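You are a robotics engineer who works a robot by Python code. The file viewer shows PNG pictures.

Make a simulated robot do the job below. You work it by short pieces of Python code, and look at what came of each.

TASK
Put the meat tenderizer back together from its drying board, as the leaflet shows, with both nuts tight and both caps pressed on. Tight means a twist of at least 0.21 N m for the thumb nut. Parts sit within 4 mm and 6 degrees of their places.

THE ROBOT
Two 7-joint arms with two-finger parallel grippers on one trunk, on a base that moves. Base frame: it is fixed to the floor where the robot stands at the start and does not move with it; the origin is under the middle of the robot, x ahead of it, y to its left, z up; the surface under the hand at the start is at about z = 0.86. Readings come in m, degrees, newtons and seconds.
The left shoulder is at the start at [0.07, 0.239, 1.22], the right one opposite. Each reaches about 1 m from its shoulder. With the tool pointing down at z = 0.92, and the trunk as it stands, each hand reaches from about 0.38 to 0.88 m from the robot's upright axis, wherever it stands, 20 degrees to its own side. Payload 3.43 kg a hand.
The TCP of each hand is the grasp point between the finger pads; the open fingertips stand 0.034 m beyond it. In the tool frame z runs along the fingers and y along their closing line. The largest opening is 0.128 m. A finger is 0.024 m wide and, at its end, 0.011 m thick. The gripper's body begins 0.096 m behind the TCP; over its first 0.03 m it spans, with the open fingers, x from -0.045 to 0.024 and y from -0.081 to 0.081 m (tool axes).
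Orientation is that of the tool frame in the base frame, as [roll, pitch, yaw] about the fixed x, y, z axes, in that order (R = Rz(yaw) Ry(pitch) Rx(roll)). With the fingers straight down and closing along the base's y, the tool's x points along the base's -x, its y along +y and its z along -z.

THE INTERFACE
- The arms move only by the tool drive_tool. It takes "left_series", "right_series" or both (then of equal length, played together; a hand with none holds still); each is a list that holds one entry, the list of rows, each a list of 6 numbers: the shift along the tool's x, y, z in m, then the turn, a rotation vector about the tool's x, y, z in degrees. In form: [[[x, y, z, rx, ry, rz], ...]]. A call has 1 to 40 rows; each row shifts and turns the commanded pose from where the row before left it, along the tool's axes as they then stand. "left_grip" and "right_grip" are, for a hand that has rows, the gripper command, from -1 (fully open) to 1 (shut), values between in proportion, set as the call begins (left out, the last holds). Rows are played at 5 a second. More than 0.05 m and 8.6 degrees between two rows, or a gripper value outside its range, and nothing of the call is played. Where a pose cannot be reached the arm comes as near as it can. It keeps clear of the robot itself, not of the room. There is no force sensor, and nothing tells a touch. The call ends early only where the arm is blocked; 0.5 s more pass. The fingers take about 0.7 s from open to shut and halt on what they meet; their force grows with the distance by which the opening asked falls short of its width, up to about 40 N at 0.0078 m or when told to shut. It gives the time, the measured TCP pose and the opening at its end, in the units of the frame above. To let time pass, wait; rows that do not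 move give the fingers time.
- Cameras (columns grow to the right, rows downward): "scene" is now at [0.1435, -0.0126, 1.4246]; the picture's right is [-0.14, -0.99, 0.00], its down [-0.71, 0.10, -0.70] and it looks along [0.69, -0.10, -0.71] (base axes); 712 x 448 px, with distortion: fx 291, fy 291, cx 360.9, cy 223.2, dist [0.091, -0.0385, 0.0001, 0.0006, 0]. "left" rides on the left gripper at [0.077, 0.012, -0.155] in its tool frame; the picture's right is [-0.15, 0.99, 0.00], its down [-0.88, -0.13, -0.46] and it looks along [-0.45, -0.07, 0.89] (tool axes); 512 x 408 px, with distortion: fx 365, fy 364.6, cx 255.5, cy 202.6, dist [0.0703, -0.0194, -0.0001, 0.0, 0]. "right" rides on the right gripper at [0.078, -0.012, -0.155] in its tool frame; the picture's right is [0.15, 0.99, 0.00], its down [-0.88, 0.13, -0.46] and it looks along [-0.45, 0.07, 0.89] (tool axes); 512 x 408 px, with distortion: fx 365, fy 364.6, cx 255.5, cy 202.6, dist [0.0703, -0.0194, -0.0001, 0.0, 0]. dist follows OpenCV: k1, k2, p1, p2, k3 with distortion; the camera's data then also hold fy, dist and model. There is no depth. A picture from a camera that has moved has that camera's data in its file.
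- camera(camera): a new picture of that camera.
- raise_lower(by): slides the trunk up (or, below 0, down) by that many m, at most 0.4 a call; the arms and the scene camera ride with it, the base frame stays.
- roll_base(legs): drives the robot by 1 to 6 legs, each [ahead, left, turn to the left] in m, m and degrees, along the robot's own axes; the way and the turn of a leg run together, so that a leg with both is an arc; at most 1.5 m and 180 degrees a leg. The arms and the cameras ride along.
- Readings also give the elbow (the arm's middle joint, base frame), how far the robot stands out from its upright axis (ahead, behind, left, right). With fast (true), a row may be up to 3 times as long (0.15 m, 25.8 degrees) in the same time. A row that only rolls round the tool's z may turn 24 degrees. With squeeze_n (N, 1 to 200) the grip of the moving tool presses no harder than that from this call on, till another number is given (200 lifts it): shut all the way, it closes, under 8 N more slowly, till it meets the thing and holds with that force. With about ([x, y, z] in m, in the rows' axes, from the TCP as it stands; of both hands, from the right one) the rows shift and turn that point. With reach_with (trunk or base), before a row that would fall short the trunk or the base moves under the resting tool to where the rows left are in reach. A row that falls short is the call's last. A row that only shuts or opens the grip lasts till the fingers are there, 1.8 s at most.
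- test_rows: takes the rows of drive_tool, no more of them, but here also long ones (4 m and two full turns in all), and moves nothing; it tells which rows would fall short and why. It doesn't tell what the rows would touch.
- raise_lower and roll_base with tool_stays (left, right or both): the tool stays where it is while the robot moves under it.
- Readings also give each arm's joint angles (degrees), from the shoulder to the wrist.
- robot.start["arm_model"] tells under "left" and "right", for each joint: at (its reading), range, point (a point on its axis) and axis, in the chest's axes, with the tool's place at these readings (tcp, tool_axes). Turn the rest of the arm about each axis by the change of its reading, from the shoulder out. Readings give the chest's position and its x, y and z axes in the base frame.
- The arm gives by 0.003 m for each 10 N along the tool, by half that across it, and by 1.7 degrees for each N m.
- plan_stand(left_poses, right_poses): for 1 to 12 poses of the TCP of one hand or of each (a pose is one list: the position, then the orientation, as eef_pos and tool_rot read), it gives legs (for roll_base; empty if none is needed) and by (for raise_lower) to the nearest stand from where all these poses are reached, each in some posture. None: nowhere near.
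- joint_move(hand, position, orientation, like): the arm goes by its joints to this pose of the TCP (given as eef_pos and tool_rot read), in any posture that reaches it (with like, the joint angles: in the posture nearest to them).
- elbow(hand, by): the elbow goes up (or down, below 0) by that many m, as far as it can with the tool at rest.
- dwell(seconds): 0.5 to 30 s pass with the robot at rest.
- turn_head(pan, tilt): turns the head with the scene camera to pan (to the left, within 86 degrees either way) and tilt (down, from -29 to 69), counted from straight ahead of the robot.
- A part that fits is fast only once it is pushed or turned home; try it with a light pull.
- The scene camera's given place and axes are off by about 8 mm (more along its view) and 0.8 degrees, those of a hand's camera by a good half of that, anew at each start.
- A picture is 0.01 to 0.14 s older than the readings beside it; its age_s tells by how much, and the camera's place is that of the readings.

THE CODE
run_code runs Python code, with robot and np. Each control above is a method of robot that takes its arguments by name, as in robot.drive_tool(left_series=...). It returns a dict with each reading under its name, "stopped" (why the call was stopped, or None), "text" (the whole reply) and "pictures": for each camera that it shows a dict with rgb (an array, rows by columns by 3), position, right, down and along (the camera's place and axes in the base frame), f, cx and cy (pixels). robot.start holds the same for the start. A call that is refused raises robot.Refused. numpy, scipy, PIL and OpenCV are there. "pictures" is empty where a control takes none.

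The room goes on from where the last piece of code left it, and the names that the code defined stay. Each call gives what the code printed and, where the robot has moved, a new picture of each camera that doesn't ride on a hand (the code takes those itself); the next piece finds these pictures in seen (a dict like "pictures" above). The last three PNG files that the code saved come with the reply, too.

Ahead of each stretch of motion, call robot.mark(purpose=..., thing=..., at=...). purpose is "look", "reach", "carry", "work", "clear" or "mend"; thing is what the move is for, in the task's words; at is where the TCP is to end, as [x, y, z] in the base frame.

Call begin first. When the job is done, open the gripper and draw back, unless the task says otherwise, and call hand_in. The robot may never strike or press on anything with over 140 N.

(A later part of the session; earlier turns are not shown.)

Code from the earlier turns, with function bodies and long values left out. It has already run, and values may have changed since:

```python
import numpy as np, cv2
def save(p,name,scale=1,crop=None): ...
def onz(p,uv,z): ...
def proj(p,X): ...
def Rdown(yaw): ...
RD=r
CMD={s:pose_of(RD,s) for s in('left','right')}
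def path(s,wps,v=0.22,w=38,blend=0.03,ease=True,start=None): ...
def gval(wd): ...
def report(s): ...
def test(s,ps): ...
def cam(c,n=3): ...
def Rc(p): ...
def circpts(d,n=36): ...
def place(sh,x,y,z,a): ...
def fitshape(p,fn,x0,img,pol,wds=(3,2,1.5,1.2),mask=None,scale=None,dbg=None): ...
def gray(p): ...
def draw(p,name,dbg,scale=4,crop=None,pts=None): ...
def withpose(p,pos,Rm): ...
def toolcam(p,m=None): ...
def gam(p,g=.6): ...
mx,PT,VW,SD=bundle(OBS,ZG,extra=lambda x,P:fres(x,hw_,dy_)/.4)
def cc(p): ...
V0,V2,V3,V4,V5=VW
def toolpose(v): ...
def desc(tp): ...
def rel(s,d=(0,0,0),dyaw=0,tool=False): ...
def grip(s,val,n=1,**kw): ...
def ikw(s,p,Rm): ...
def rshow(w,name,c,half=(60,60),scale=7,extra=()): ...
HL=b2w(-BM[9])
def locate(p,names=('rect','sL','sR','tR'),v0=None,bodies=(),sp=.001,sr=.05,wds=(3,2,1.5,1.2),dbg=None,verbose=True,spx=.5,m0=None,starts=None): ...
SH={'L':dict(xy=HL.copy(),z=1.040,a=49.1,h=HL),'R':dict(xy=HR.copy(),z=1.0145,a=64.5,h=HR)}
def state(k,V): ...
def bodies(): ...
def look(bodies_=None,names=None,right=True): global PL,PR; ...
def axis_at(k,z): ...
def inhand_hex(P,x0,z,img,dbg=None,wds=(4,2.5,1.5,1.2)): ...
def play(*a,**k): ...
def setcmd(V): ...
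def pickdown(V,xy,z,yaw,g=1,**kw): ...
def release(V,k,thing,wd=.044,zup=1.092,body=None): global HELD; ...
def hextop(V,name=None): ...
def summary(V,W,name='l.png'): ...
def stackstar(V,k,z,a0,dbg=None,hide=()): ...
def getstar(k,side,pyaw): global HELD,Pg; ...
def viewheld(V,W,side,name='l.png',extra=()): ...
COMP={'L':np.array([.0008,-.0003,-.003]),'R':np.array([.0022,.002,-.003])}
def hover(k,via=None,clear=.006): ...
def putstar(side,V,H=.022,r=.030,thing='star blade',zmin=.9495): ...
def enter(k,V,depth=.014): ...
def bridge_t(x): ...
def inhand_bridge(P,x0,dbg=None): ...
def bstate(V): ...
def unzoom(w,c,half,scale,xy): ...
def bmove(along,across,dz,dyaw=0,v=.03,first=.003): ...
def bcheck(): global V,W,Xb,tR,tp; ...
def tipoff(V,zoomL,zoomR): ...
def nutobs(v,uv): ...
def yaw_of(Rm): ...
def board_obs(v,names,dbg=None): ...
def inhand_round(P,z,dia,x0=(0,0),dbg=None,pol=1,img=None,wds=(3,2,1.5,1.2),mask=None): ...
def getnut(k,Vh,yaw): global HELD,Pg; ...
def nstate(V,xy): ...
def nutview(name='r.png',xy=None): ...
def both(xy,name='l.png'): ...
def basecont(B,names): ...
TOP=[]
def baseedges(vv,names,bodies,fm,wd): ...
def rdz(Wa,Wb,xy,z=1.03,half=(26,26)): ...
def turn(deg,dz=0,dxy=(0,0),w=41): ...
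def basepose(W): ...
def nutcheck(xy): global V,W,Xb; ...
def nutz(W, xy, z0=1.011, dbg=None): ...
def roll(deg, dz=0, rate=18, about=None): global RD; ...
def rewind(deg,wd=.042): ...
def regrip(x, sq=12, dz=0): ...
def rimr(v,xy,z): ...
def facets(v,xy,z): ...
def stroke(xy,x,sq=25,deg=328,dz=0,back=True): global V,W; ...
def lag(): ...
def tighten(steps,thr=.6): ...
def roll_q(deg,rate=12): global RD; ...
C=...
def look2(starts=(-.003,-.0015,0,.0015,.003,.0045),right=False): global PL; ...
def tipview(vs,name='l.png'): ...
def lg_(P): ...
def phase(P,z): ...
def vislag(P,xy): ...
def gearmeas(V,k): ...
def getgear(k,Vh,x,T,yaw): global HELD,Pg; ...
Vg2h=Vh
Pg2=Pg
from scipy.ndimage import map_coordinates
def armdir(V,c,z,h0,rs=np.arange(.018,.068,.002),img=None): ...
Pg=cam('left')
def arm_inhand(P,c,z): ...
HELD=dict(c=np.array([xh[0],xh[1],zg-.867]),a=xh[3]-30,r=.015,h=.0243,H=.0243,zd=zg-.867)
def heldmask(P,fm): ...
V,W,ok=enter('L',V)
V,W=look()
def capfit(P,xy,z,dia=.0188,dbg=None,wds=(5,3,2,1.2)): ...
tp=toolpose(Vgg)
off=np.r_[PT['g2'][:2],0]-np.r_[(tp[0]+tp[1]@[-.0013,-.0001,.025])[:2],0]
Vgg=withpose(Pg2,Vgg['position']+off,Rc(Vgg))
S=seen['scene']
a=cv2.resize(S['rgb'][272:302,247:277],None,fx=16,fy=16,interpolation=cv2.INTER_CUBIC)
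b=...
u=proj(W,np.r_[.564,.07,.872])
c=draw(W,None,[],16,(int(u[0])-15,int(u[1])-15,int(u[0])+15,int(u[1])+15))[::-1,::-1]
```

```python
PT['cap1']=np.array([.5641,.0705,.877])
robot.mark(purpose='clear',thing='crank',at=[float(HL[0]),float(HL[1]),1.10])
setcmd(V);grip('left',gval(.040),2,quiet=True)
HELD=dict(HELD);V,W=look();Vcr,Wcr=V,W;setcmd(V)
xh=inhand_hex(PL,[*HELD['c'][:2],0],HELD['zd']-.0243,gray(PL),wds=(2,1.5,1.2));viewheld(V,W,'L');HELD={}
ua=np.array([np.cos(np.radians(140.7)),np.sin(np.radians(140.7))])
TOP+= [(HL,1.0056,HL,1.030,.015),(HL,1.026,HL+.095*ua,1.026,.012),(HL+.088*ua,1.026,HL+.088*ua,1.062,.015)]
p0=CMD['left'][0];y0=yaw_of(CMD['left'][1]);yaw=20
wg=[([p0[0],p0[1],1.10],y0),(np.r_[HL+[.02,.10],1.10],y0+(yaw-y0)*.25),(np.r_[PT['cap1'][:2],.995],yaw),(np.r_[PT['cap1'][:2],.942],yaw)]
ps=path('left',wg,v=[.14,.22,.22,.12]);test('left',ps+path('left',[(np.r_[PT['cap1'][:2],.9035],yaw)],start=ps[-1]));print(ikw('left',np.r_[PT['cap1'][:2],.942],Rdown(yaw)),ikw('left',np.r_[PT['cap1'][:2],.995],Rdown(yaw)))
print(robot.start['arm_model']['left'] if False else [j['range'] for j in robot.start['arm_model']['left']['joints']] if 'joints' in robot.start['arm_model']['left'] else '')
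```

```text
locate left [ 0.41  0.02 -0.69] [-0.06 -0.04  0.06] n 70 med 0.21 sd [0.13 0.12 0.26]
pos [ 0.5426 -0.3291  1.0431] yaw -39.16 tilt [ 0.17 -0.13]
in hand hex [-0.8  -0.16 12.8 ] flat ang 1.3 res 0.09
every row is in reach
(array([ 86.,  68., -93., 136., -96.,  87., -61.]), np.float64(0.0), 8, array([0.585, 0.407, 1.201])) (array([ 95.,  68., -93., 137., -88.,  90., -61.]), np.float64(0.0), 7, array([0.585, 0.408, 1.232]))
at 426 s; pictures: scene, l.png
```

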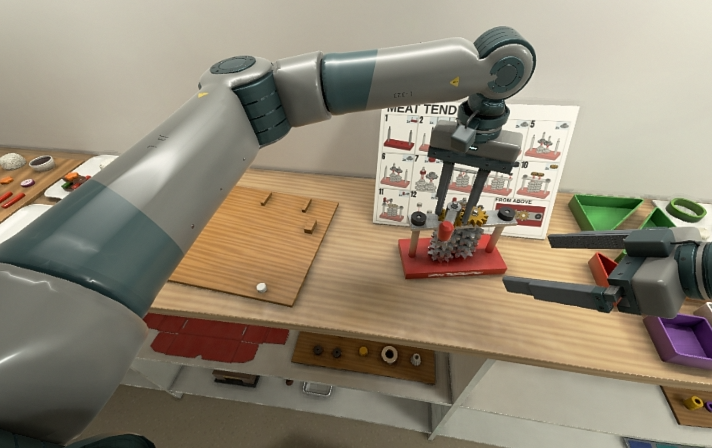

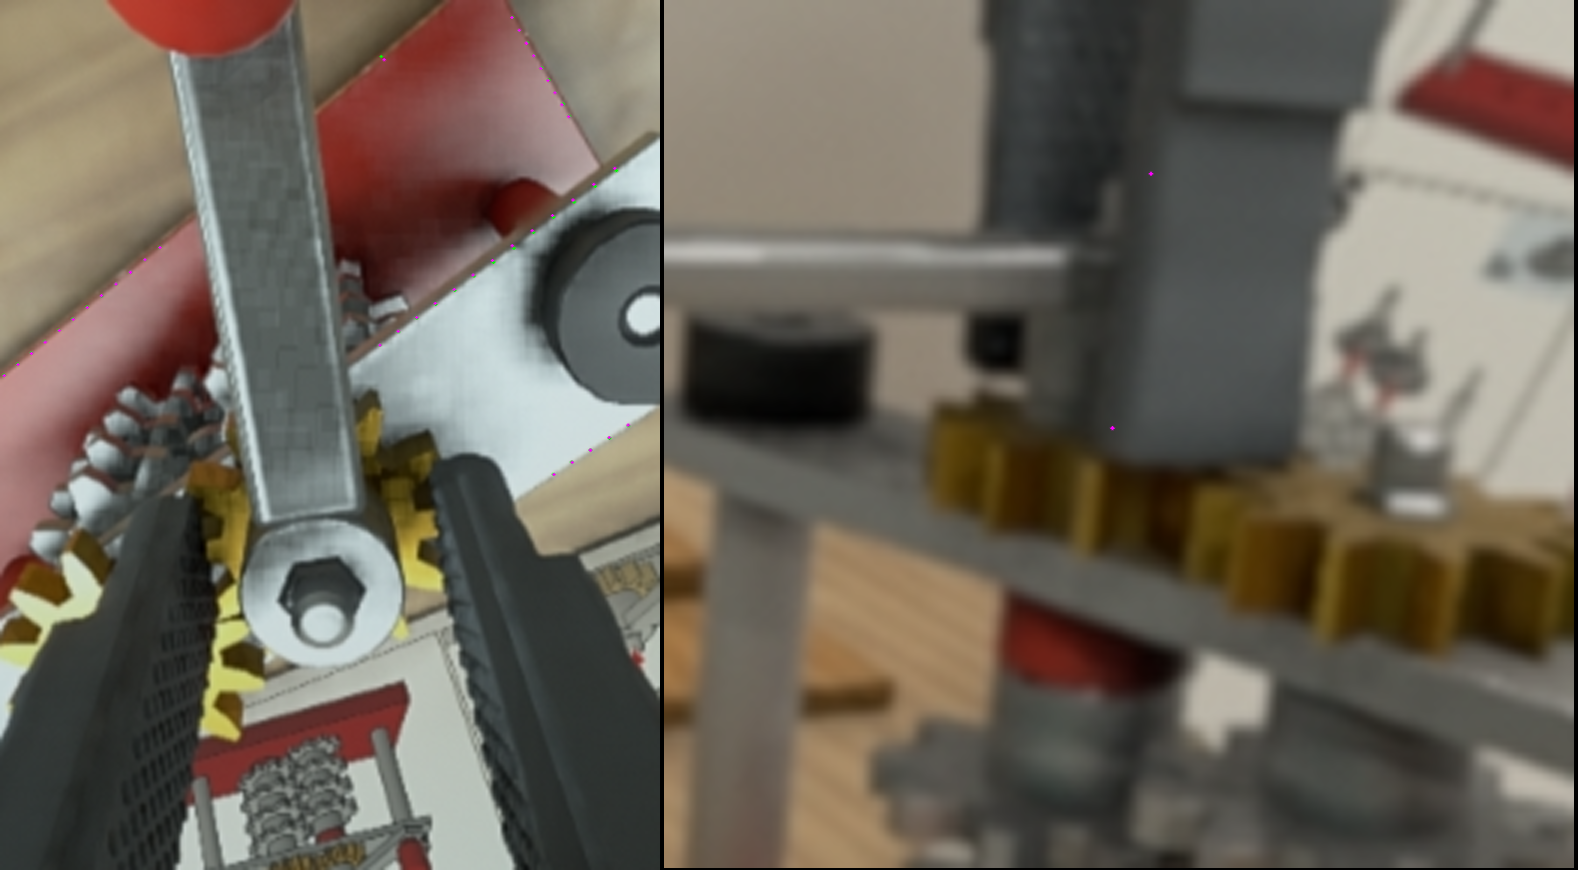

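```python
robot.mark(purpose='reach',thing='cap',at=[float(PT['cap1'][0]),float(PT['cap1'][1]),.9035])
play(left=ps,quiet=True);report('left')
P=cam('left');v=cc(P);d=[];r=capfit(v,PT['cap1'][:2],.876,dbg=d,wds=(7,4,2,1.2));print(r,desc(toolpose(v)));Vh=v;xc=r[0]
PR=cam('right');W0=withpose(PR,W['position'],Rc(W))
a=draw(gam(v,.9),None,d,4,(170,90,340,250));b=rshow(W0,None,np.r_[HL+[-.02,.015],1.01],(110,75),5)
H=max(a.shape[0],b.shape[0]);save(np.hstack([np.pad(q,((0,H-q.shape[0]),(0,4),(0,0))) for q in(a,b)]),'l.png')
```

```text
left t 430.8 pos [0.5665 0.0704 0.9412] yaw 19.9 err mm [ 2.4 -0.1 -0.8] deg [ 0.03 -0.07 -0.07] w 0.0398 q [85.7, 67.7, -91.4, 136.7, -95.3, 87.4, -60.8] chz 1.2099 stop None
(array([0.5669, 0.0715, 0.0193]), 0.0678826646759611, np.float64(1.0)) pos [0.5669 0.0715 0.942 ] yaw 19.93 tilt [ 0.22 -0.09]
at 431 s; pictures: scene, l.png
```

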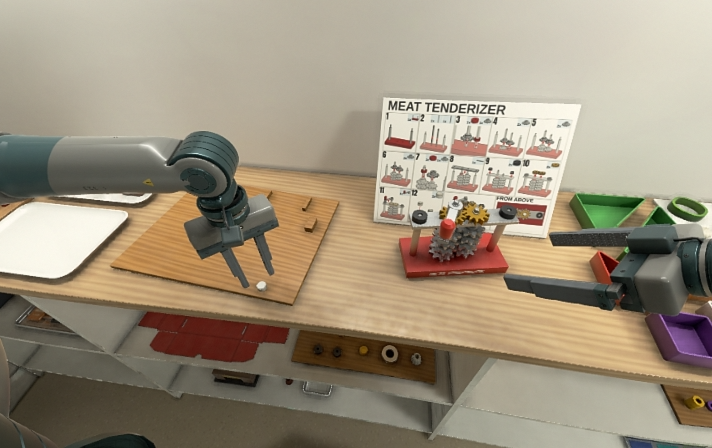

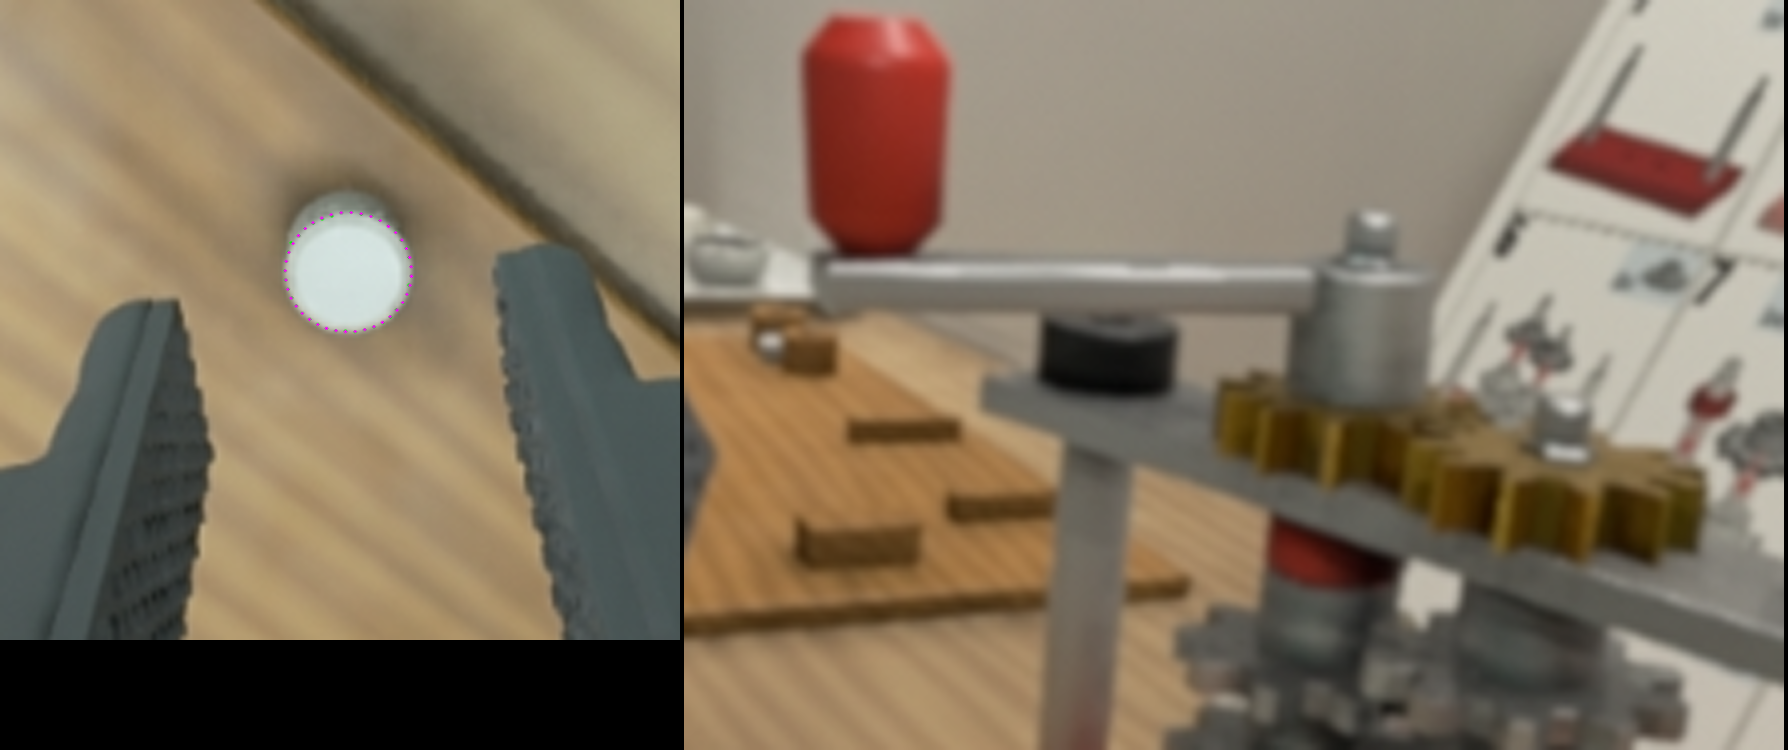

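```python
# arm lower edge in the side view: heights along the arm
nrm=np.array([-ua[1],ua[0]]);side=np.sign((W0['position'][:2]-HL)@nrm)
def edgez(W,r_,z0,z1,pol,img):
    zs=np.arange(z0,z1,.00005);xy=HL+r_*ua+side*.009*nrm;q=proj(W,np.c_[np.full(len(zs),xy[0]),np.full(len(zs),xy[1]),zs])
    g=map_coordinates(img,[q[:,1],q[:,0]],order=3);return zs,g
out=[]
for r_ in np.arange(.02,.09,.01):
    zs,g=edgez(W0,r_,1.018,1.034,1,gray(W0));out.append((r_,zs[g.argmax()]))
out=np.array(out);print(out,np.degrees(np.arctan(np.polyfit(out[:,0],out[:,1],1)[0])))
def getcap(Vh,xy,yaw):
    global HELD,Pg
    pickdown(Vh,xy,.9030,yaw);assert .015<RD['left_gripper_width']<.021,RD['left_gripper_width']
    Pg=cam('left');zg=np.mean([RD['left_eef_pos'][2],toolpose(cc(Pg))[0][2],.904]);d=[]
    x=inhand_round(Pg,zg-.876,.019,dbg=d,pol=-1,img=Pg['f32'][...,2]);print('zg',zg)
    HELD=dict(c=np.array([x[0],x[1],zg-.867]),a=0,r=.011,h=.010,H=.010,zd=zg-.867,yaw=yaw)
    save(draw(gam(Pg,1.),None,d,9,(215,140,300,225)),'l.png')
getcap(Vh,xc[:2]+[-.0005,-.0002],yaw_of(CMD['left'][1]));Pc1=Pg
```

```text
[[0.02   1.0298]
 [0.03   1.0292]
 [0.04   1.0287]
 [0.05   1.0284]
 [0.06   1.0282]
 [0.07   1.0276]
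 [0.08   1.0269]] -2.53572767697419
left t 432.6 pos [0.5658 0.07   0.9036] yaw 19.9 err mm [-0.6 -1.3  0.6] deg [ 0.12 -0.04 -0.06] w 0.0177 q [81.2, 67.0, -93.2, 135.8, -100.8, 84.5, -60.6] chz 1.2099 stop None
in hand round [-0.99 -0.26 19.14] res 0.19
zg 0.903930134152701
at 433 s; pictures: scene, l.png
```

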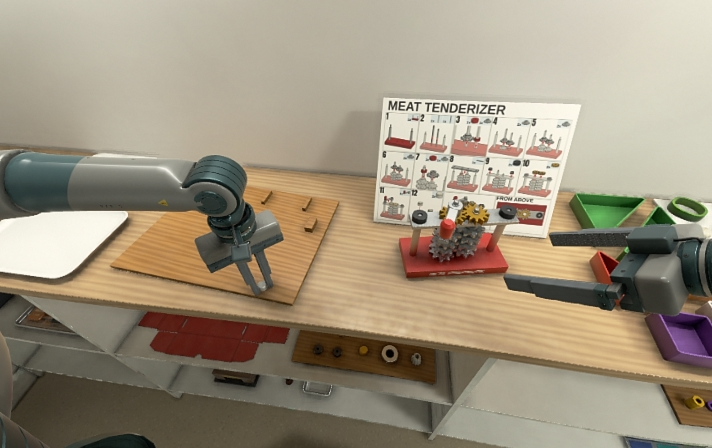

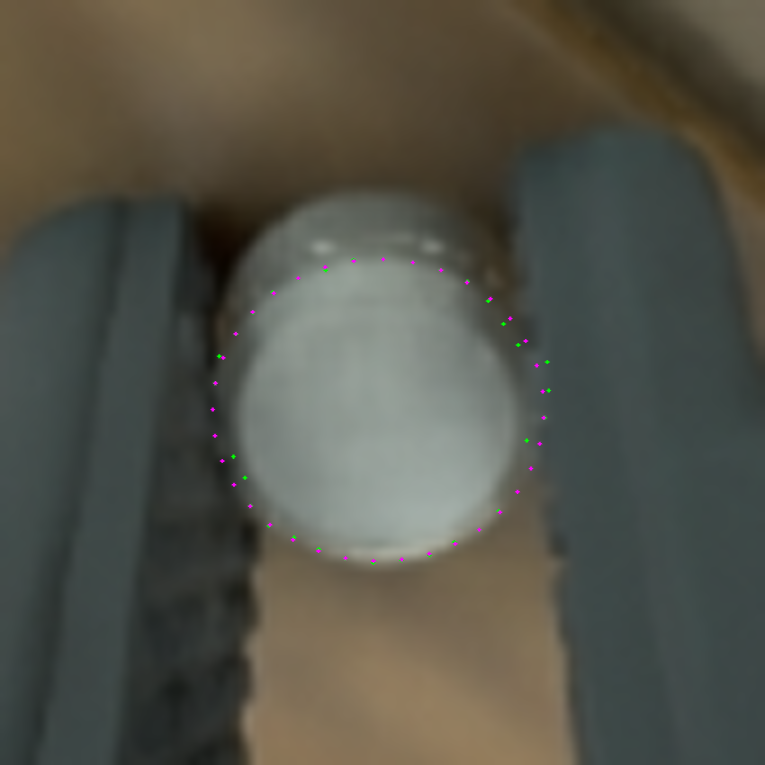

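```python
COMP['L']=np.array([-.0005,.001,-.0005])
robot.mark(purpose='carry',thing='cap',at=[float(HL[0]),float(HL[1]),1.069])
hover('L',via=[rel('left',(0,0,.055))]);report('left')
NM=('rect','br','pR')
V,W=look();Xb,_=state('L',V)
def capview(V,W,side,name='l.png'):
    tp,tR=toolpose(V);Xb=tp+tR@HELD['c'];s=SH[side]
    t=toolcam(V);c=HELD['c'];dbg=[(proj(t,C(c[:2],c[2],.0192)),proj(t,C(c[:2],c[2]-.009,.0192)))]
    a=draw(gam(V,.9),None,dbg,8,(213,130,303,230))
    b=rshow(W,None,np.r_[s['xy'],s['z']+.002],(32,32),12,[(proj(W,[Xb,Xb+[0,0,.010]]),proj(W,[np.r_[s['xy'],s['z']],np.r_[s['xy'],s['z']-.008]]))])
    H=max(a.shape[0],b.shape[0]);save(np.hstack([np.pad(q,((0,H-q.shape[0]),(0,4),(0,0))) for q in(a,b)]),name)
capview(V,W,'L');save(draw(gam(V,.8),None,V['dbg'],3,(0,0,512,300)),'s.png')
```

```text
left t 436.7 pos [ 0.5405 -0.3313  1.082 ] yaw 19.9 err mm [-1.8 -1.7 -0.4] deg [ 0.05 -0.14 -0.06] w 0.0177 q [97.7, 10.3, -85.4, 88.4, -82.9, 96.1, -51.2] chz 1.2209 stop None
locate left [ 0.56  0.98 -0.46] [-0.02 -0.05 -0.  ] n 90 med 0.32 sd [0.15 0.14 0.3 ]
pos [ 0.5412 -0.331   1.0821] yaw 19.83 tilt [0.29 0.04]
part bottom - axis mm [-1.46 -0.45] z 1.0452 vs tip 5.2 hex err -0.7
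at 437 s; pictures: scene, l.png, s.png
```

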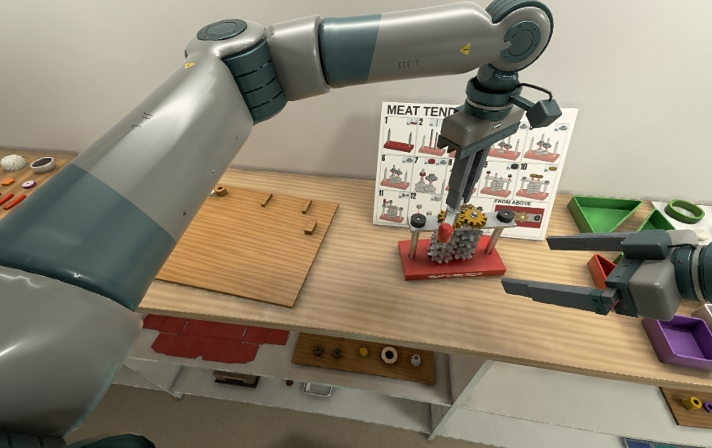

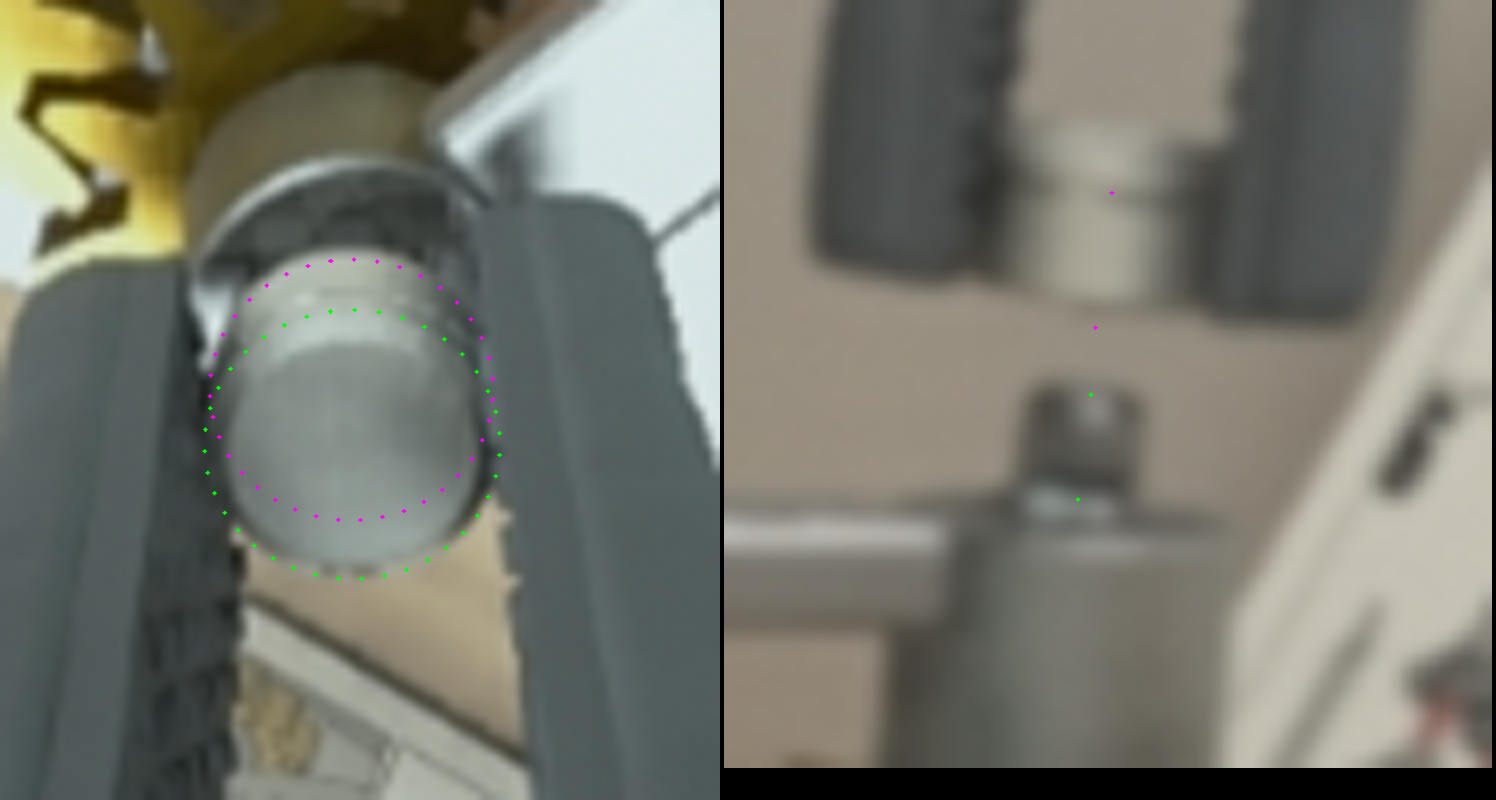

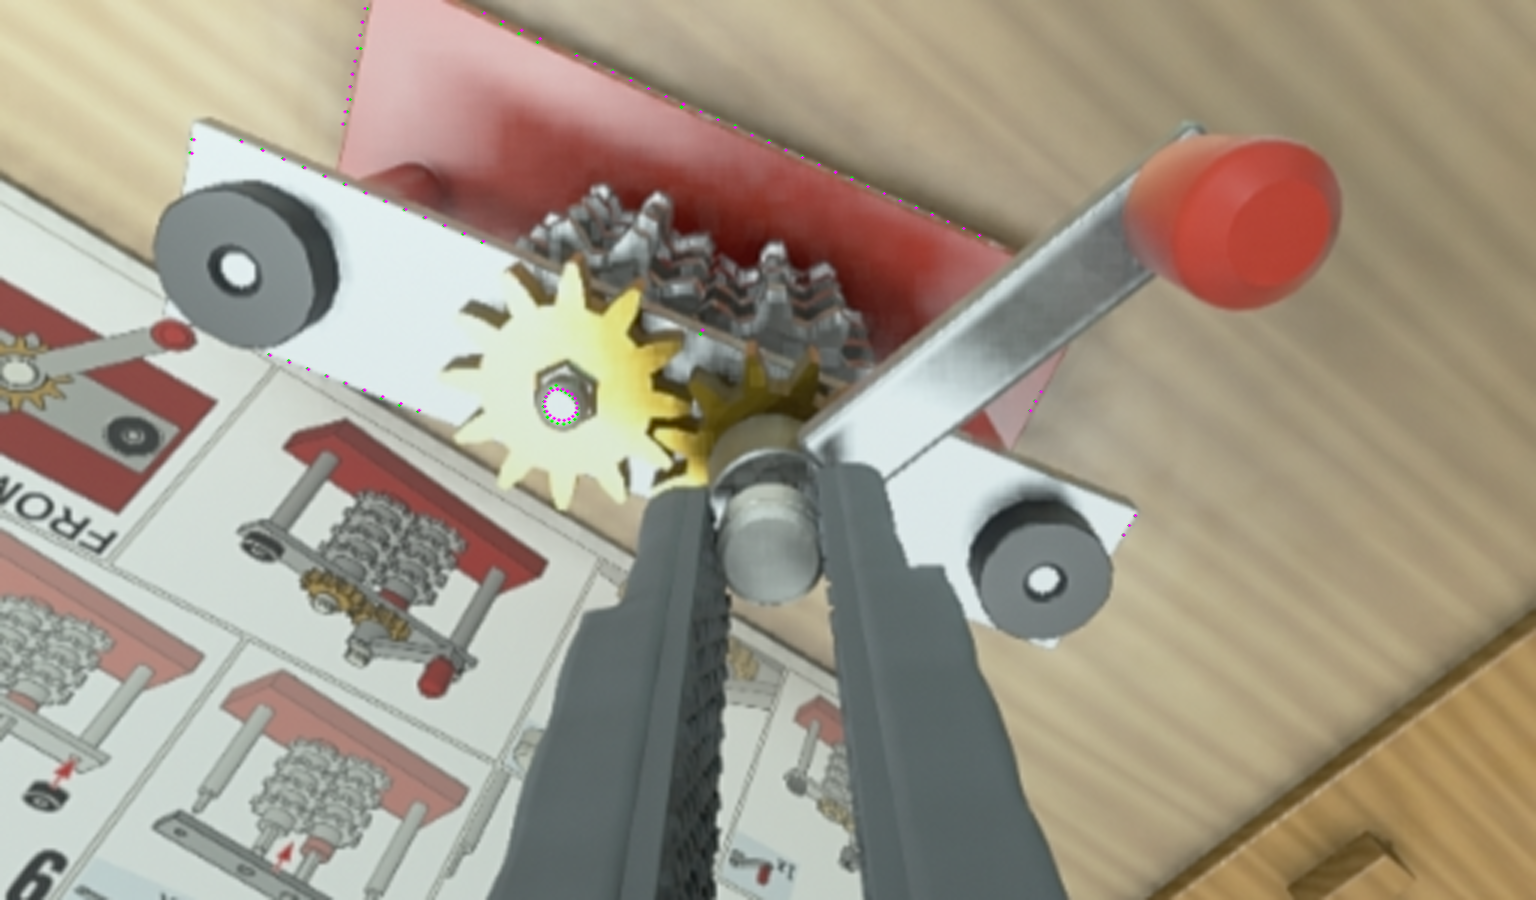

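```python
t=toolcam(V)
def tpx(u,v,z):
    X=np.ravel(onz(t,np.array([[u,v]],float),z));return X
for zb in (.0345,.0355,.0369):
    nb=tpx(213+352/8-.5,130+248/8-.5,zb);ft=tpx(213+355/8-.5,130+578/8-.5,zb-.0105);tn=tpx(213+355/8-.5,130+343/8-.5,zb-.012);tf=tpx(213+355/8-.5,130+566/8-.5,zb-.012)
    print(zb,'near bottom -R %.2f'%((nb[0]-.0096)*1e3),'far shoulder +R %.2f'%((ft[0]+.0096)*1e3),'top face centre %.2f dia %.2f'%((tn[0]+tf[0])*500,(tn[0]-tf[0])*1e3))
def prof(W,xy,z0,z1,img=None):
    zs=np.arange(z0,z1,.0001);q=proj(W,np.c_[np.full(len(zs),xy[0]),np.full(len(zs),xy[1]),zs]);img=gray(W) if img is None else img
    g=map_coordinates(img,[q[:,1],q[:,0]],order=3);d=np.gradient(g);from scipy.signal import find_peaks
    pk=find_peaks(abs(d),height=.15)[0];return [(round(zs[i]*1e3,1),round(d[i],2)) for i in pk]
tw=(W['position'][:2]-HL);tw/=np.linalg.norm(tw);print(W['position'],tw)
for nm,xy in (('near rim',Xb[:2]+.0096*tw),('axis',Xb[:2]),('far top',Xb[:2]-.008*tw),('tip far',HL-.0035*tw)):
    print(nm,prof(W,xy,1.028,1.066),prof(W,xy,1.028,1.066,(W['f32'][...,1]-W['f32'][...,0])*3))
```

```text
0.0345 near bottom -R 0.61 far shoulder +R 1.15 top face centre 0.81 dia 15.30
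0.0355 near bottom -R 0.23 far shoulder +R 0.65 top face centre 0.36 dia 15.39
0.0369 near bottom -R -0.28 far shoulder +R -0.06 top face centre -0.27 dia 15.52
[ 0.2444 -0.4828  1.0748] [-0.8916 -0.4528]
near rim [(np.float64(1029.1), np.float32(1.23)), (np.float64(1030.5), np.float32(-2.46)), (np.float64(1032.1), np.float32(2.26)), (np.float64(1033.8), np.float32(-3.88)), (np.float64(1035.8), np.float32(1.45)), (np.float64(1038.9), np.float32(1.77)), (np.float64(1040.9), np.float32(-0.3)), (np.float64(1042.3), np.float32(1.28)), (np.float64(1046.6), np.float32(-1.06)), (np.float64(1048.2), np.float32(2.82)), (np.float64(1054.7), np.float32(-1.63)), (np.float64(1056.4), np.float32(1.78)), (np.float64(1058.5), np.float32(-0.72)), (np.float64(1060.3), np.float32(-0.92))] [(np.float64(1028.6), np.float32(-0.21)), (np.float64(1029.9), np.float32(0.58)), (np.float64(1032.6), np.float32(0.59)), (np.float64(1034.9), np.float32(-0.77)), (np.float64(1037.2), np.float32(-0.33)), (np.float64(1038.4), np.float32(0.21)), (np.float64(1039.3), np.float32(-0.17)), (np.float64(1041.2), np.float32(-0.99)), (np.float64(1044.2), np.float32(-0.33)), (np.float64(1045.7), np.float32(0.39)), (np.float64(1047.9), np.float32(0.62)), (np.float64(1050.4), np.float32(0.18)), (np.float64(1052.2), np.float32(-0.2)), (np.float64(1053.9), np.float32(0.49)), (np.float64(1055.2), np.float32(-0.28)), (np.float64(1056.8), np.float32(0.16)), (np.float64(1058.2), np.float32(0.24)), (np.float64(1059.5), np.float32(-0.52)), (np.float64(1060.7), np.float32(-0.83)), (np.float64(1062.6), np.float32(-0.23)), (np.float64(1064.2), np.float32(-0.19)), (np.float64(1065.2), np.float32(0.38))]
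axis [(np.float64(1029.2), np.float32(-2.4)), (np.float64(1030.9), np.float32(2.18)), (np.float64(1032.6), np.float32(-3.77)), (np.float64(1034.7), np.float32(1.41)), (np.float64(1037.9), np.float32(1.73)), (np.float64(1039.9), np.float32(-0.31)), (np.float64(1041.3), np.float32(1.25)), (np.float64(1045.8), np.float32(-1.03)), (np.float64(1047.4), np.float32(2.74)), (np.float64(1054.1), np.float32(-1.59)), (np.float64(1055.9), np.float32(1.73)), (np.float64(1058.0), np.float32(-0.7)), (np.float64(1059.9), np.float32(-0.89))] [(np.float64(1028.6), np.float32(0.57)), (np.float64(1031.3), np.float32(0.57)), (np.float64(1033.8), np.float32(-0.75)), (np.float64(1036.1), np.float32(-0.32)), (np.float64(1037.3), np.float32(0.21)), (np.float64(1038.3), np.float32(-0.16)), (np.float64(1040.2), np.float32(-0.96)), (np.float64(1043.3), np.float32(-0.32)), (np.float64(1044.8), np.float32(0.38)), (np.float64(1047.1), np.float32(0.6)), (np.float64(1049.7), np.float32(0.17)), (np.float64(1051.6), np.float32(-0.2)), (np.float64(1053.2), np.float32(0.48)), (np.float64(1054.6), np.float32(-0.27)), (np.float64(1056.2), np.float32(0.16)), (np.float64(1057.7), np.float32(0.24)), (np.float64(1059.1), np.float32(-0.51)), (np.float64(1060.3), np.float32(-0.81)), (np.float64(1062.3), np.float32(-0.23)), (np.float64(1063.9), np.float32(-0.18)), (np.float64(1064.9), np.float32(0.36))]
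far top [(np.float64(1028.1), np.float32(-2.35)), (np.float64(1029.8), np.float32(2.14)), (np.float64(1031.6), np.float32(-3.69)), (np.float64(1033.7), np.float32(1.38)), (np.float64(1037.0), np.float32(1.7)), (np.float64(1039.0), np.float32(-0.31)), (np.float64(1040.5), np.float32(1.22)), (np.float64(1045.1), np.float32(-1.0)), (np.float64(1046.7), np.float32(2.68)), (np.float64(1053.6), np.float32(-1.55)), (np.float64(1055.4), np.float32(1.69)), (np.float64(1057.6), np.float32(-0.68)), (np.float64(1059.6), np.float32(-0.87))] [(np.float64(1030.3), np.float32(0.55)), (np.float64(1032.8), np.float32(-0.73)), (np.float64(1035.2), np.float32(-0.31)), (np.float64(1036.4), np.float32(0.2)), (np.float64(1037.4), np.float32(-0.16)), (np.float64(1039.3), np.float32(-0.93)), (np.float64(1042.5), np.float32(-0.31)), (np.float64(1044.1), np.float32(0.38)), (np.float64(1046.4), np.float32(0.59)), (np.float64(1049.1), np.float32(0.17)), (np.float64(1051.0), np.float32(-0.2)), (np.float64(1052.7), np.float32(0.47)), (np.float64(1054.1), np.float32(-0.27)), (np.float64(1055.8), np.float32(0.15)), (np.float64(1057.3), np.float32(0.24)), (np.float64(1058.7), np.float32(-0.5)), (np.float64(1059.9), np.float32(-0.78)), (np.float64(1062.0), np.float32(-0.23)), (np.float64(1063.6), np.float32(-0.18)), (np.float64(1064.7), np.float32(0.35))]
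tip far [(np.float64(1028.6), np.float32(-2.56)), (np.float64(1030.2), np.float32(2.06)), (np.float64(1032.0), np.float32(-3.71)), (np.float64(1034.1), np.float32(1.37)), (np.float64(1037.3), np.float32(2.0)), (np.float64(1039.4), np.float32(-0.78)), (np.float64(1040.8), np.float32(1.21)), (np.float64(1045.4), np.float32(-0.98)), (np.float64(1047.0), np.float32(2.64)), (np.float64(1049.0), np.float32(-0.19)), (np.float64(1053.8), np.float32(-1.68)), (np.float64(1055.5), np.float32(1.81)), (np.float64(1057.8), np.float32(-0.52)), (np.float64(1060.1), np.float32(-0.84))] [(np.float64(1030.3), np.float32(0.49)), (np.float64(1033.1), np.float32(-0.68)), (np.float64(1034.7), np.float32(-0.38)), (np.float64(1036.7), np.float32(0.25)), (np.float64(1037.8), np.float32(-0.16)), (np.float64(1040.4), np.float32(-0.88)), (np.float64(1042.5), np.float32(-0.31)), (np.float64(1044.4), np.float32(0.4)), (np.float64(1046.8), np.float32(0.66)), (np.float64(1048.8), np.float32(0.17)), (np.float64(1051.3), np.float32(-0.28)), (np.float64(1052.9), np.float32(0.46)), (np.float64(1054.2), np.float32(-0.31)), (np.float64(1057.5), np.float32(0.27)), (np.float64(1059.7), np.float32(-0.72)), (np.float64(1062.0), np.float32(-0.28))]
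at 437 s; pictures: none, as the robot has not moved
```

```python
HELD['c']=np.array([.00045,-.0002,.0352]);HELD['h']=HELD['H']=.012;HELD['zd']=.0352
state('L',V);setcmd(V)
y=yaw_of(CMD['left'][1]);tR=toolpose(V)[1]
play(left=path('left',[(np.r_[SH['L']['xy'],1.0415]-tR@HELD['c'],y)],v=.02),quiet=True)
V,W=look();Xb,_=state('L',V);capview(V,W,'L')
```

```text
part bottom - axis mm [-2.84 -0.88] z 1.0469 vs tip 6.9 hex err -0.7
locate left [0.99 0.91 2.25] [-0.04  0.01  0.06] n 97 med 0.44 sd [0.16 0.13 0.33]
pos [ 0.5426 -0.3294  1.0781] yaw 19.96 tilt [-0.04 -0.07]
part bottom - axis mm [-1.63  0.67] z 1.0429 vs tip 2.9 hex err -0.5
at 438 s; pictures: scene, l.png
```

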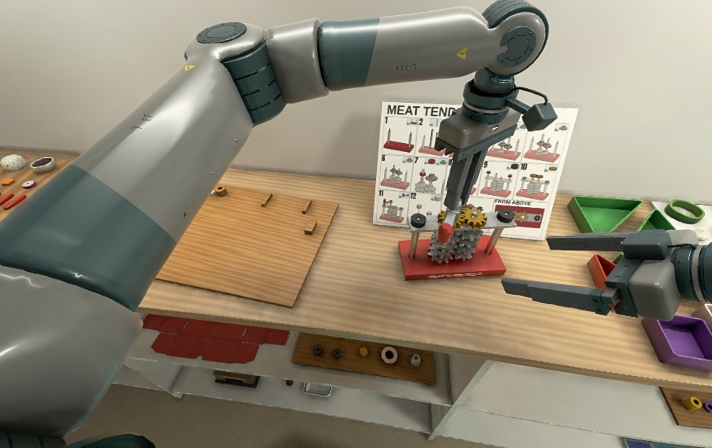

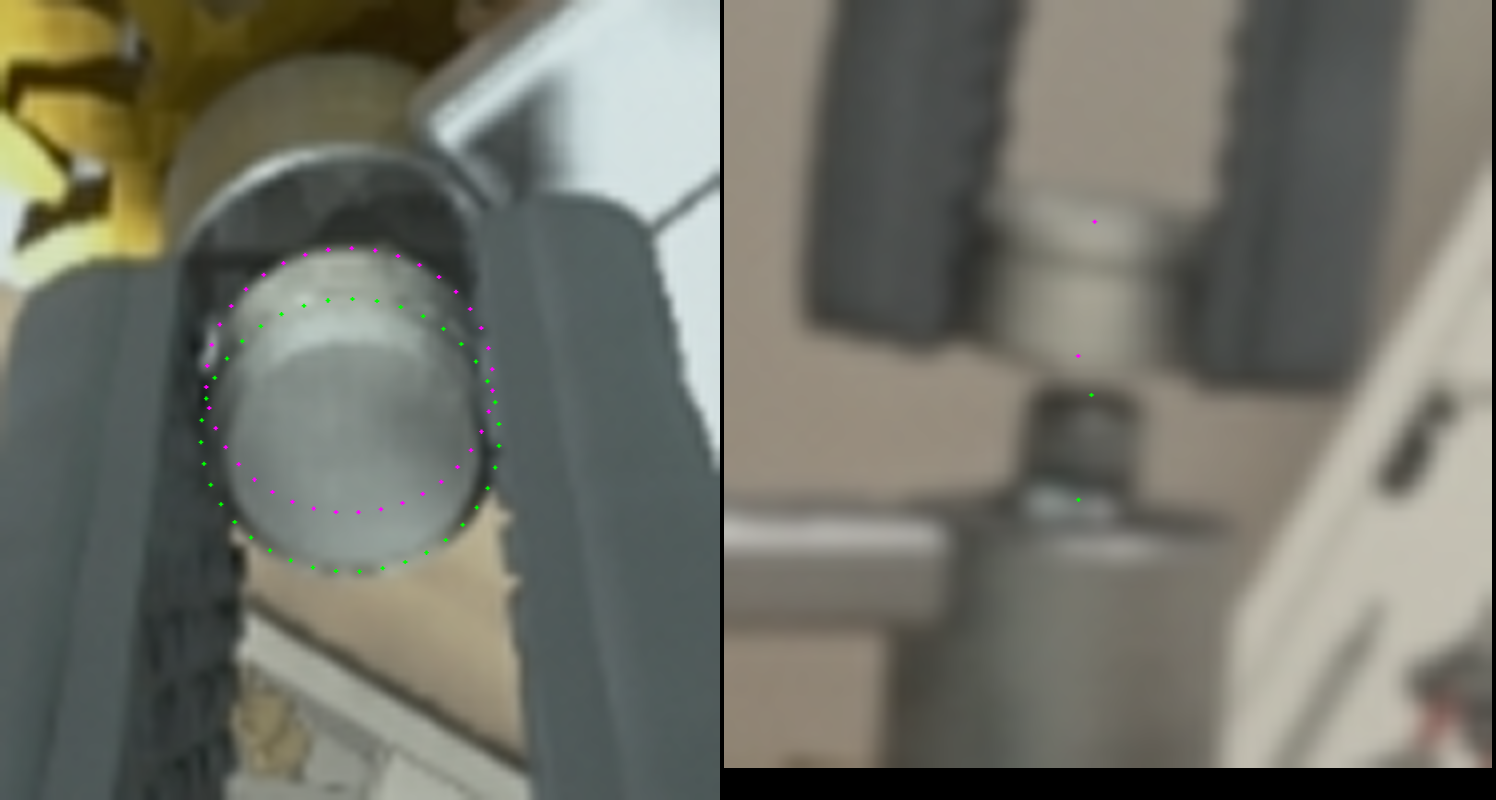

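```python
def hubfit(P,ztool,x0=(0,0),dbg=None):
    t=toolcam(P);th=np.radians(np.linspace(-55,25,24))
    def sh(y):
        X=np.c_[y[0]+.013*np.cos(th),y[1]+.013*np.sin(th),np.full(len(th),ztool)];T=np.c_[np.sin(th),-np.cos(th),0*th];return X,T
    best=[]
    for pol in (1,-1):
        d=[];r=fitshape(t,sh,list(x0),gray(P),pol,wds=(3,2,1.2),scale=1e-3,dbg=d);best.append((r,d))
        print(pol,r if r is None else ((r[0]*1e3).round(2),round(r[1],2)))
    return best
b=hubfit(PL,1.0772-1.0305)
save(np.hstack([draw(gam(PL,.9),None,q[1],8,(213,130,303,230)) for q in b]),'l.png')
for st in (-.003,-.0015,0,.0015,.003):
    for sr in (.05,.15):
        v=locate(PL,NM,bodies=bodies(),starts=(st,),sp=.0015,sr=sr);state('L',v)
```

```text
1 (array([-0.81, -0.13]), 0.06)
-1 (array([ 0.46, -0.29]), 0.07)
locate left [0.94 0.91 2.53] [-0.05  0.    0.06] n 97 med 0.42 sd [0.16 0.14 0.35]
part bottom - axis mm [-1.68  0.67] z 1.0432 vs tip 3.2 hex err -0.5
locate left [0.99 1.21 2.35] [-0.15  0.08  0.32] n 97 med 0.32 sd [0.21 0.19 0.37]
part bottom - axis mm [-1.67  0.91] z 1.0430 vs tip 3.0 hex err -0.3
locate left [0.93 0.92 2.59] [-0.05  0.    0.06] n 98 med 0.45 sd [0.16 0.14 0.37]
part bottom - axis mm [-1.69  0.68] z 1.0432 vs tip 3.2 hex err -0.5
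locate left [0.99 1.21 2.35] [-0.15  0.08  0.32] n 97 med 0.32 sd [0.21 0.19 0.37]
part bottom - axis mm [-1.67  0.91] z 1.0430 vs tip 3.0 hex err -0.3
locate left [0.94 0.91 2.53] [-0.05  0.    0.06] n 97 med 0.43 sd [0.16 0.14 0.35]
part bottom - axis mm [-1.68  0.67] z 1.0432 vs tip 3.2 hex err -0.5
locate left [0.99 1.21 2.35] [-0.15  0.08  0.32] n 97 med 0.32 sd [0.21 0.19 0.37]
part bottom - axis mm [-1.67  0.91] z 1.0430 vs tip 3.0 hex err -0.3
locate left [0.94 0.91 2.53] [-0.05  0.    0.06] n 97 med 0.43 sd [0.16 0.14 0.35]
part bottom - axis mm [-1.68  0.67] z 1.0432 vs tip 3.2 hex err -0.5
locate left [0.93 1.19 2.39] [-0.15  0.06  0.31] n 96 med 0.33 sd [0.21 0.19 0.36]
part bottom - axis mm [-1.73  0.9 ] z 1.0430 vs tip 3.0 hex err -0.3
locate left [0.96 0.9  2.51] [-0.05  0.    0.06] n 95 med 0.45 sd [0.16 0.14 0.35]
part bottom - axis mm [-1.66  0.66] z 1.0432 vs tip 3.2 hex err -0.5
locate left [0.96 1.22 2.35] [-0.16  0.07  0.32] n 97 med 0.33 sd [0.21 0.19 0.37]
part bottom - axis mm [-1.7   0.92] z 1.0430 vs tip 3.0 hex err -0.3
at 438 s; pictures: l.png
```

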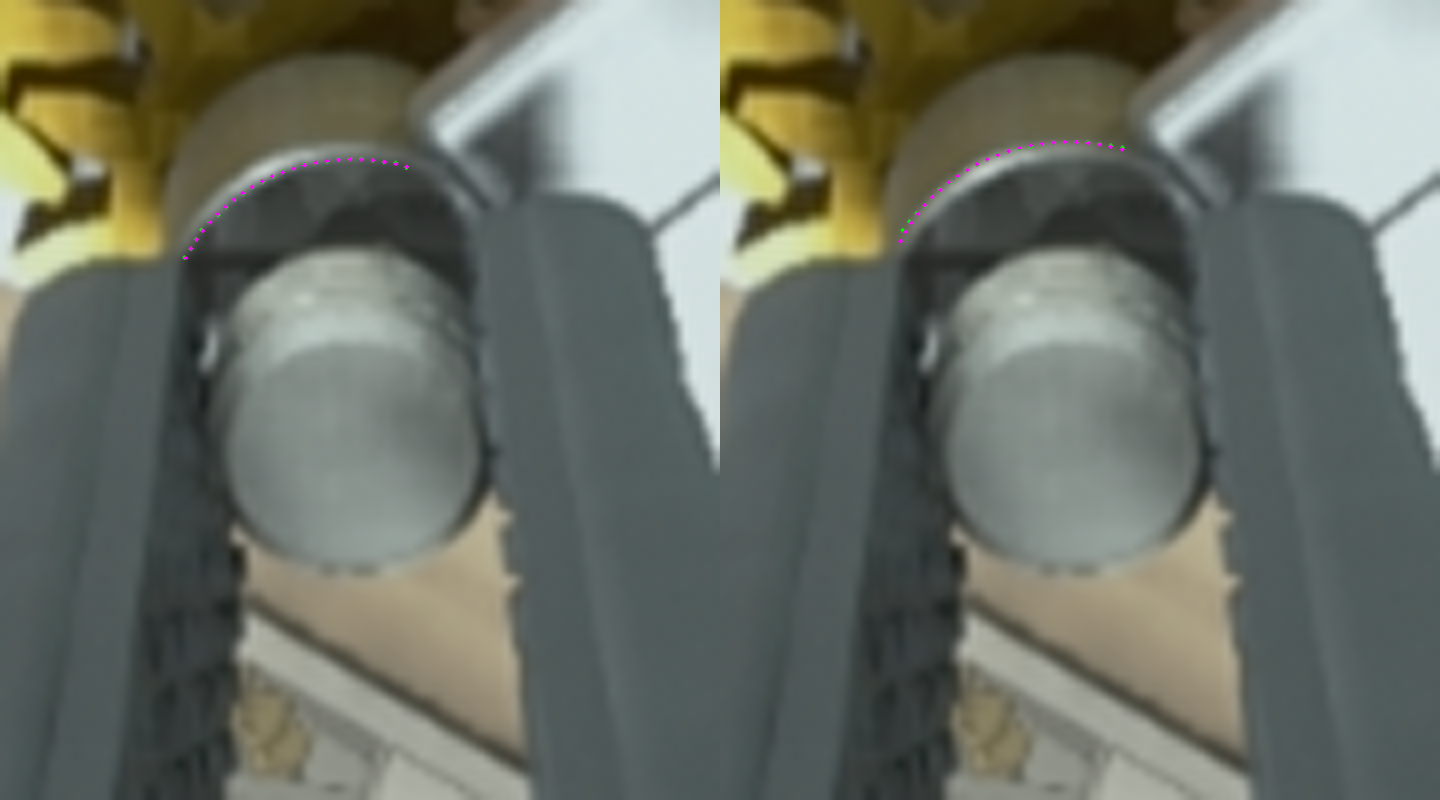

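```python
robot.mark(purpose='work',thing='cap',at=[float(HL[0]),float(HL[1]),1.067])
p0=np.array([.5438-.0016,-.3305-.0002,1.0422])-toolpose(V)[1]@HELD['c'];CMD['left']=(p0,CMD['left'][1]);y=yaw_of(CMD['left'][1]);NOSYNC=True
play(left=path('left',[(p0+[.0017,.0002,-.001],y),(p0+[.0017,.0002,-.0135],y)],v=[.005,.015]),quiet=True);report('left')
V,W=look();Xb,_=state('L',V);capview(V,W,'L');print('cmd bottom z',CMD['left'][0][2]-HELD['c'][2])
print(prof(W,HL-.008*tw,1.028,1.060),prof(W,HL+.0096*tw,1.028,1.060))
```

```text
left t 439.3 pos [ 0.545  -0.3308  1.0662] yaw 19.9 err mm [ 0.7 -0.7  2.3] deg [-0.03 -0.22 -0.04] w 0.0177 q [96.5, 10.8, -86.1, 88.7, -84.2, 95.1, -51.5] chz 1.2211 stop None
locate left [ 1.93  0.76 -0.82] [-0.01 -0.06 -0.01] n 85 med 0.34 sd [0.15 0.14 0.41]
pos [ 0.5451 -0.3294  1.0661] yaw 19.97 tilt [ 0.36 -0.19]
part bottom - axis mm [1.12 0.64] z 1.0309 vs tip -9.1 hex err -0.5
cmd bottom z 1.0286993419160344
[(np.float64(1028.5), np.float32(-4.09)), (np.float64(1030.4), np.float32(3.57)), (np.float64(1037.4), np.float32(-0.89)), (np.float64(1039.4), np.float32(1.14)), (np.float64(1043.1), np.float32(-0.92)), (np.float64(1056.7), np.float32(0.15))] [(np.float64(1028.6), np.float32(1.05)), (np.float64(1030.9), np.float32(-4.32)), (np.float64(1032.7), np.float32(3.76)), (np.float64(1039.3), np.float32(-0.95)), (np.float64(1041.2), np.float32(1.2)), (np.float64(1044.7), np.float32(-0.96)), (np.float64(1057.6), np.float32(0.16))]
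at 439 s; pictures: scene, l.png
```

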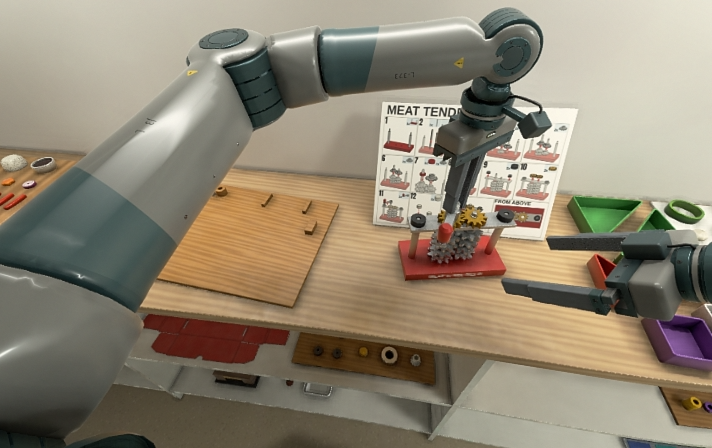

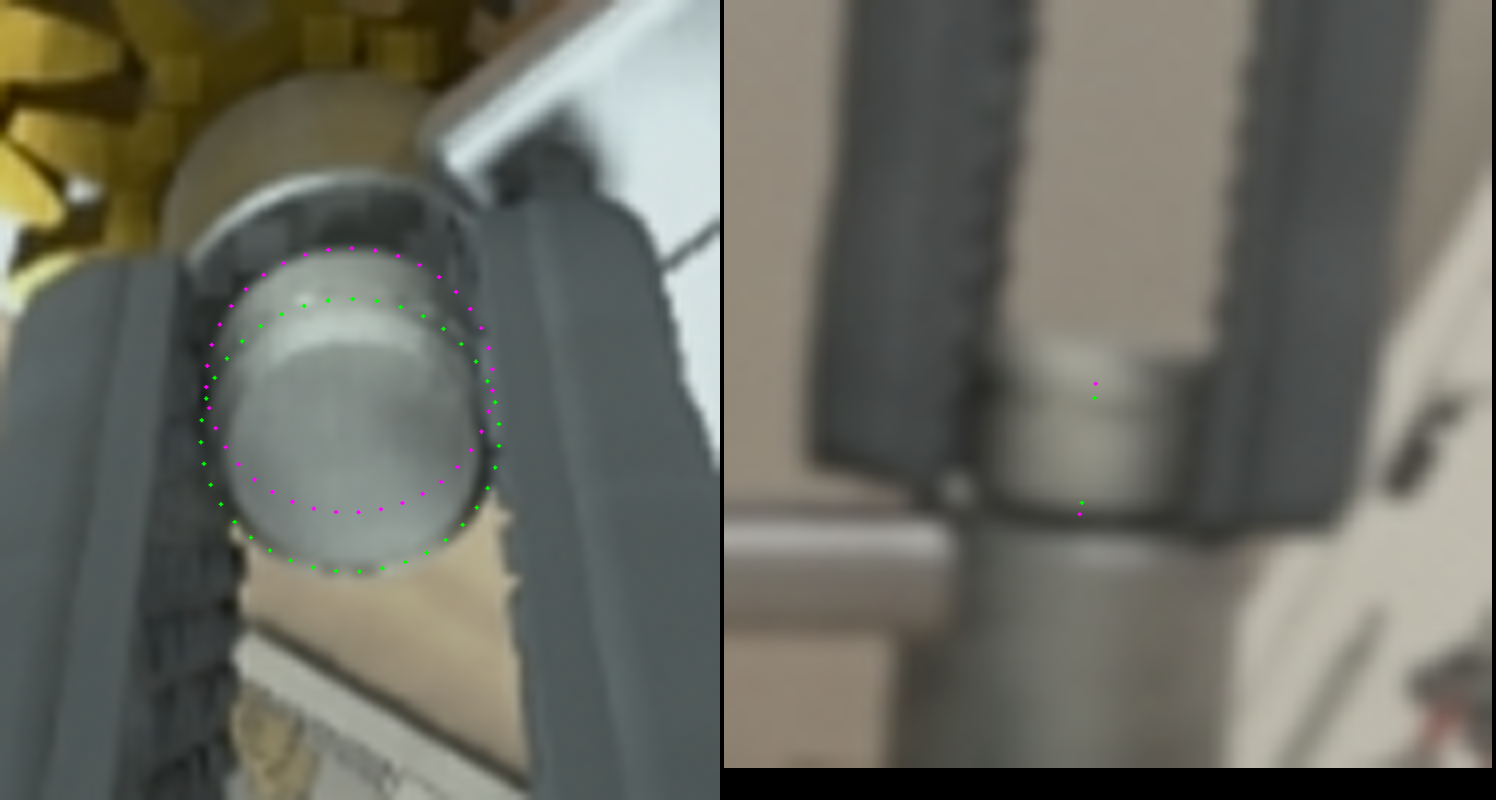

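```python
Wa=W
play(left=path('left',[rel('left',(0,0,-.0045))],v=.012),quiet=True);report('left')
V,W=look();Xb,_=state('L',V);capview(V,W,'L');print('cmd bottom z',CMD['left'][0][2]-HELD['c'][2])
print(prof(W,HL-.008*tw,1.024,1.050),prof(W,HL+.0096*tw,1.024,1.050))
save(np.hstack([rshow(w,None,np.r_[HL,1.032],(28,24),14) for w in (Wa,W)]),'s.png')
```

```text
left t 440.0 pos [ 0.5448 -0.3312  1.0662] yaw 20.0 err mm [ 0.5 -1.1  6.8] deg [-0.18 -0.38  0.06] w 0.0177 q [96.4, 10.7, -86.1, 88.5, -84.3, 95.1, -51.6] chz 1.2217 stop None
locate left [0.31 0.9  2.29] [-0.05  0.03  0.06] n 96 med 0.35 sd [0.15 0.14 0.35]
pos [ 0.5433 -0.3296  1.0693] yaw 20.04 tilt [ 0.36 -0.27]
part bottom - axis mm [-0.66  0.35] z 1.0341 vs tip -5.9 hex err -0.5
cmd bottom z 1.0241993419160345
[(np.float64(1025.8), np.float32(0.71)), (np.float64(1028.2), np.float32(-3.42)), (np.float64(1030.4), np.float32(3.53)), (np.float64(1037.3), np.float32(-0.86)), (np.float64(1039.3), np.float32(1.08)), (np.float64(1041.6), np.float32(-0.72)), (np.float64(1043.3), np.float32(0.16))] [(np.float64(1028.4), np.float32(0.75)), (np.float64(1030.6), np.float32(-3.6)), (np.float64(1032.7), np.float32(3.7)), (np.float64(1039.3), np.float32(-0.9)), (np.float64(1041.1), np.float32(1.13)), (np.float64(1043.3), np.float32(-0.77)), (np.float64(1045.0), np.float32(0.18))]
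at 440 s; pictures: scene, l.png, s.png
```

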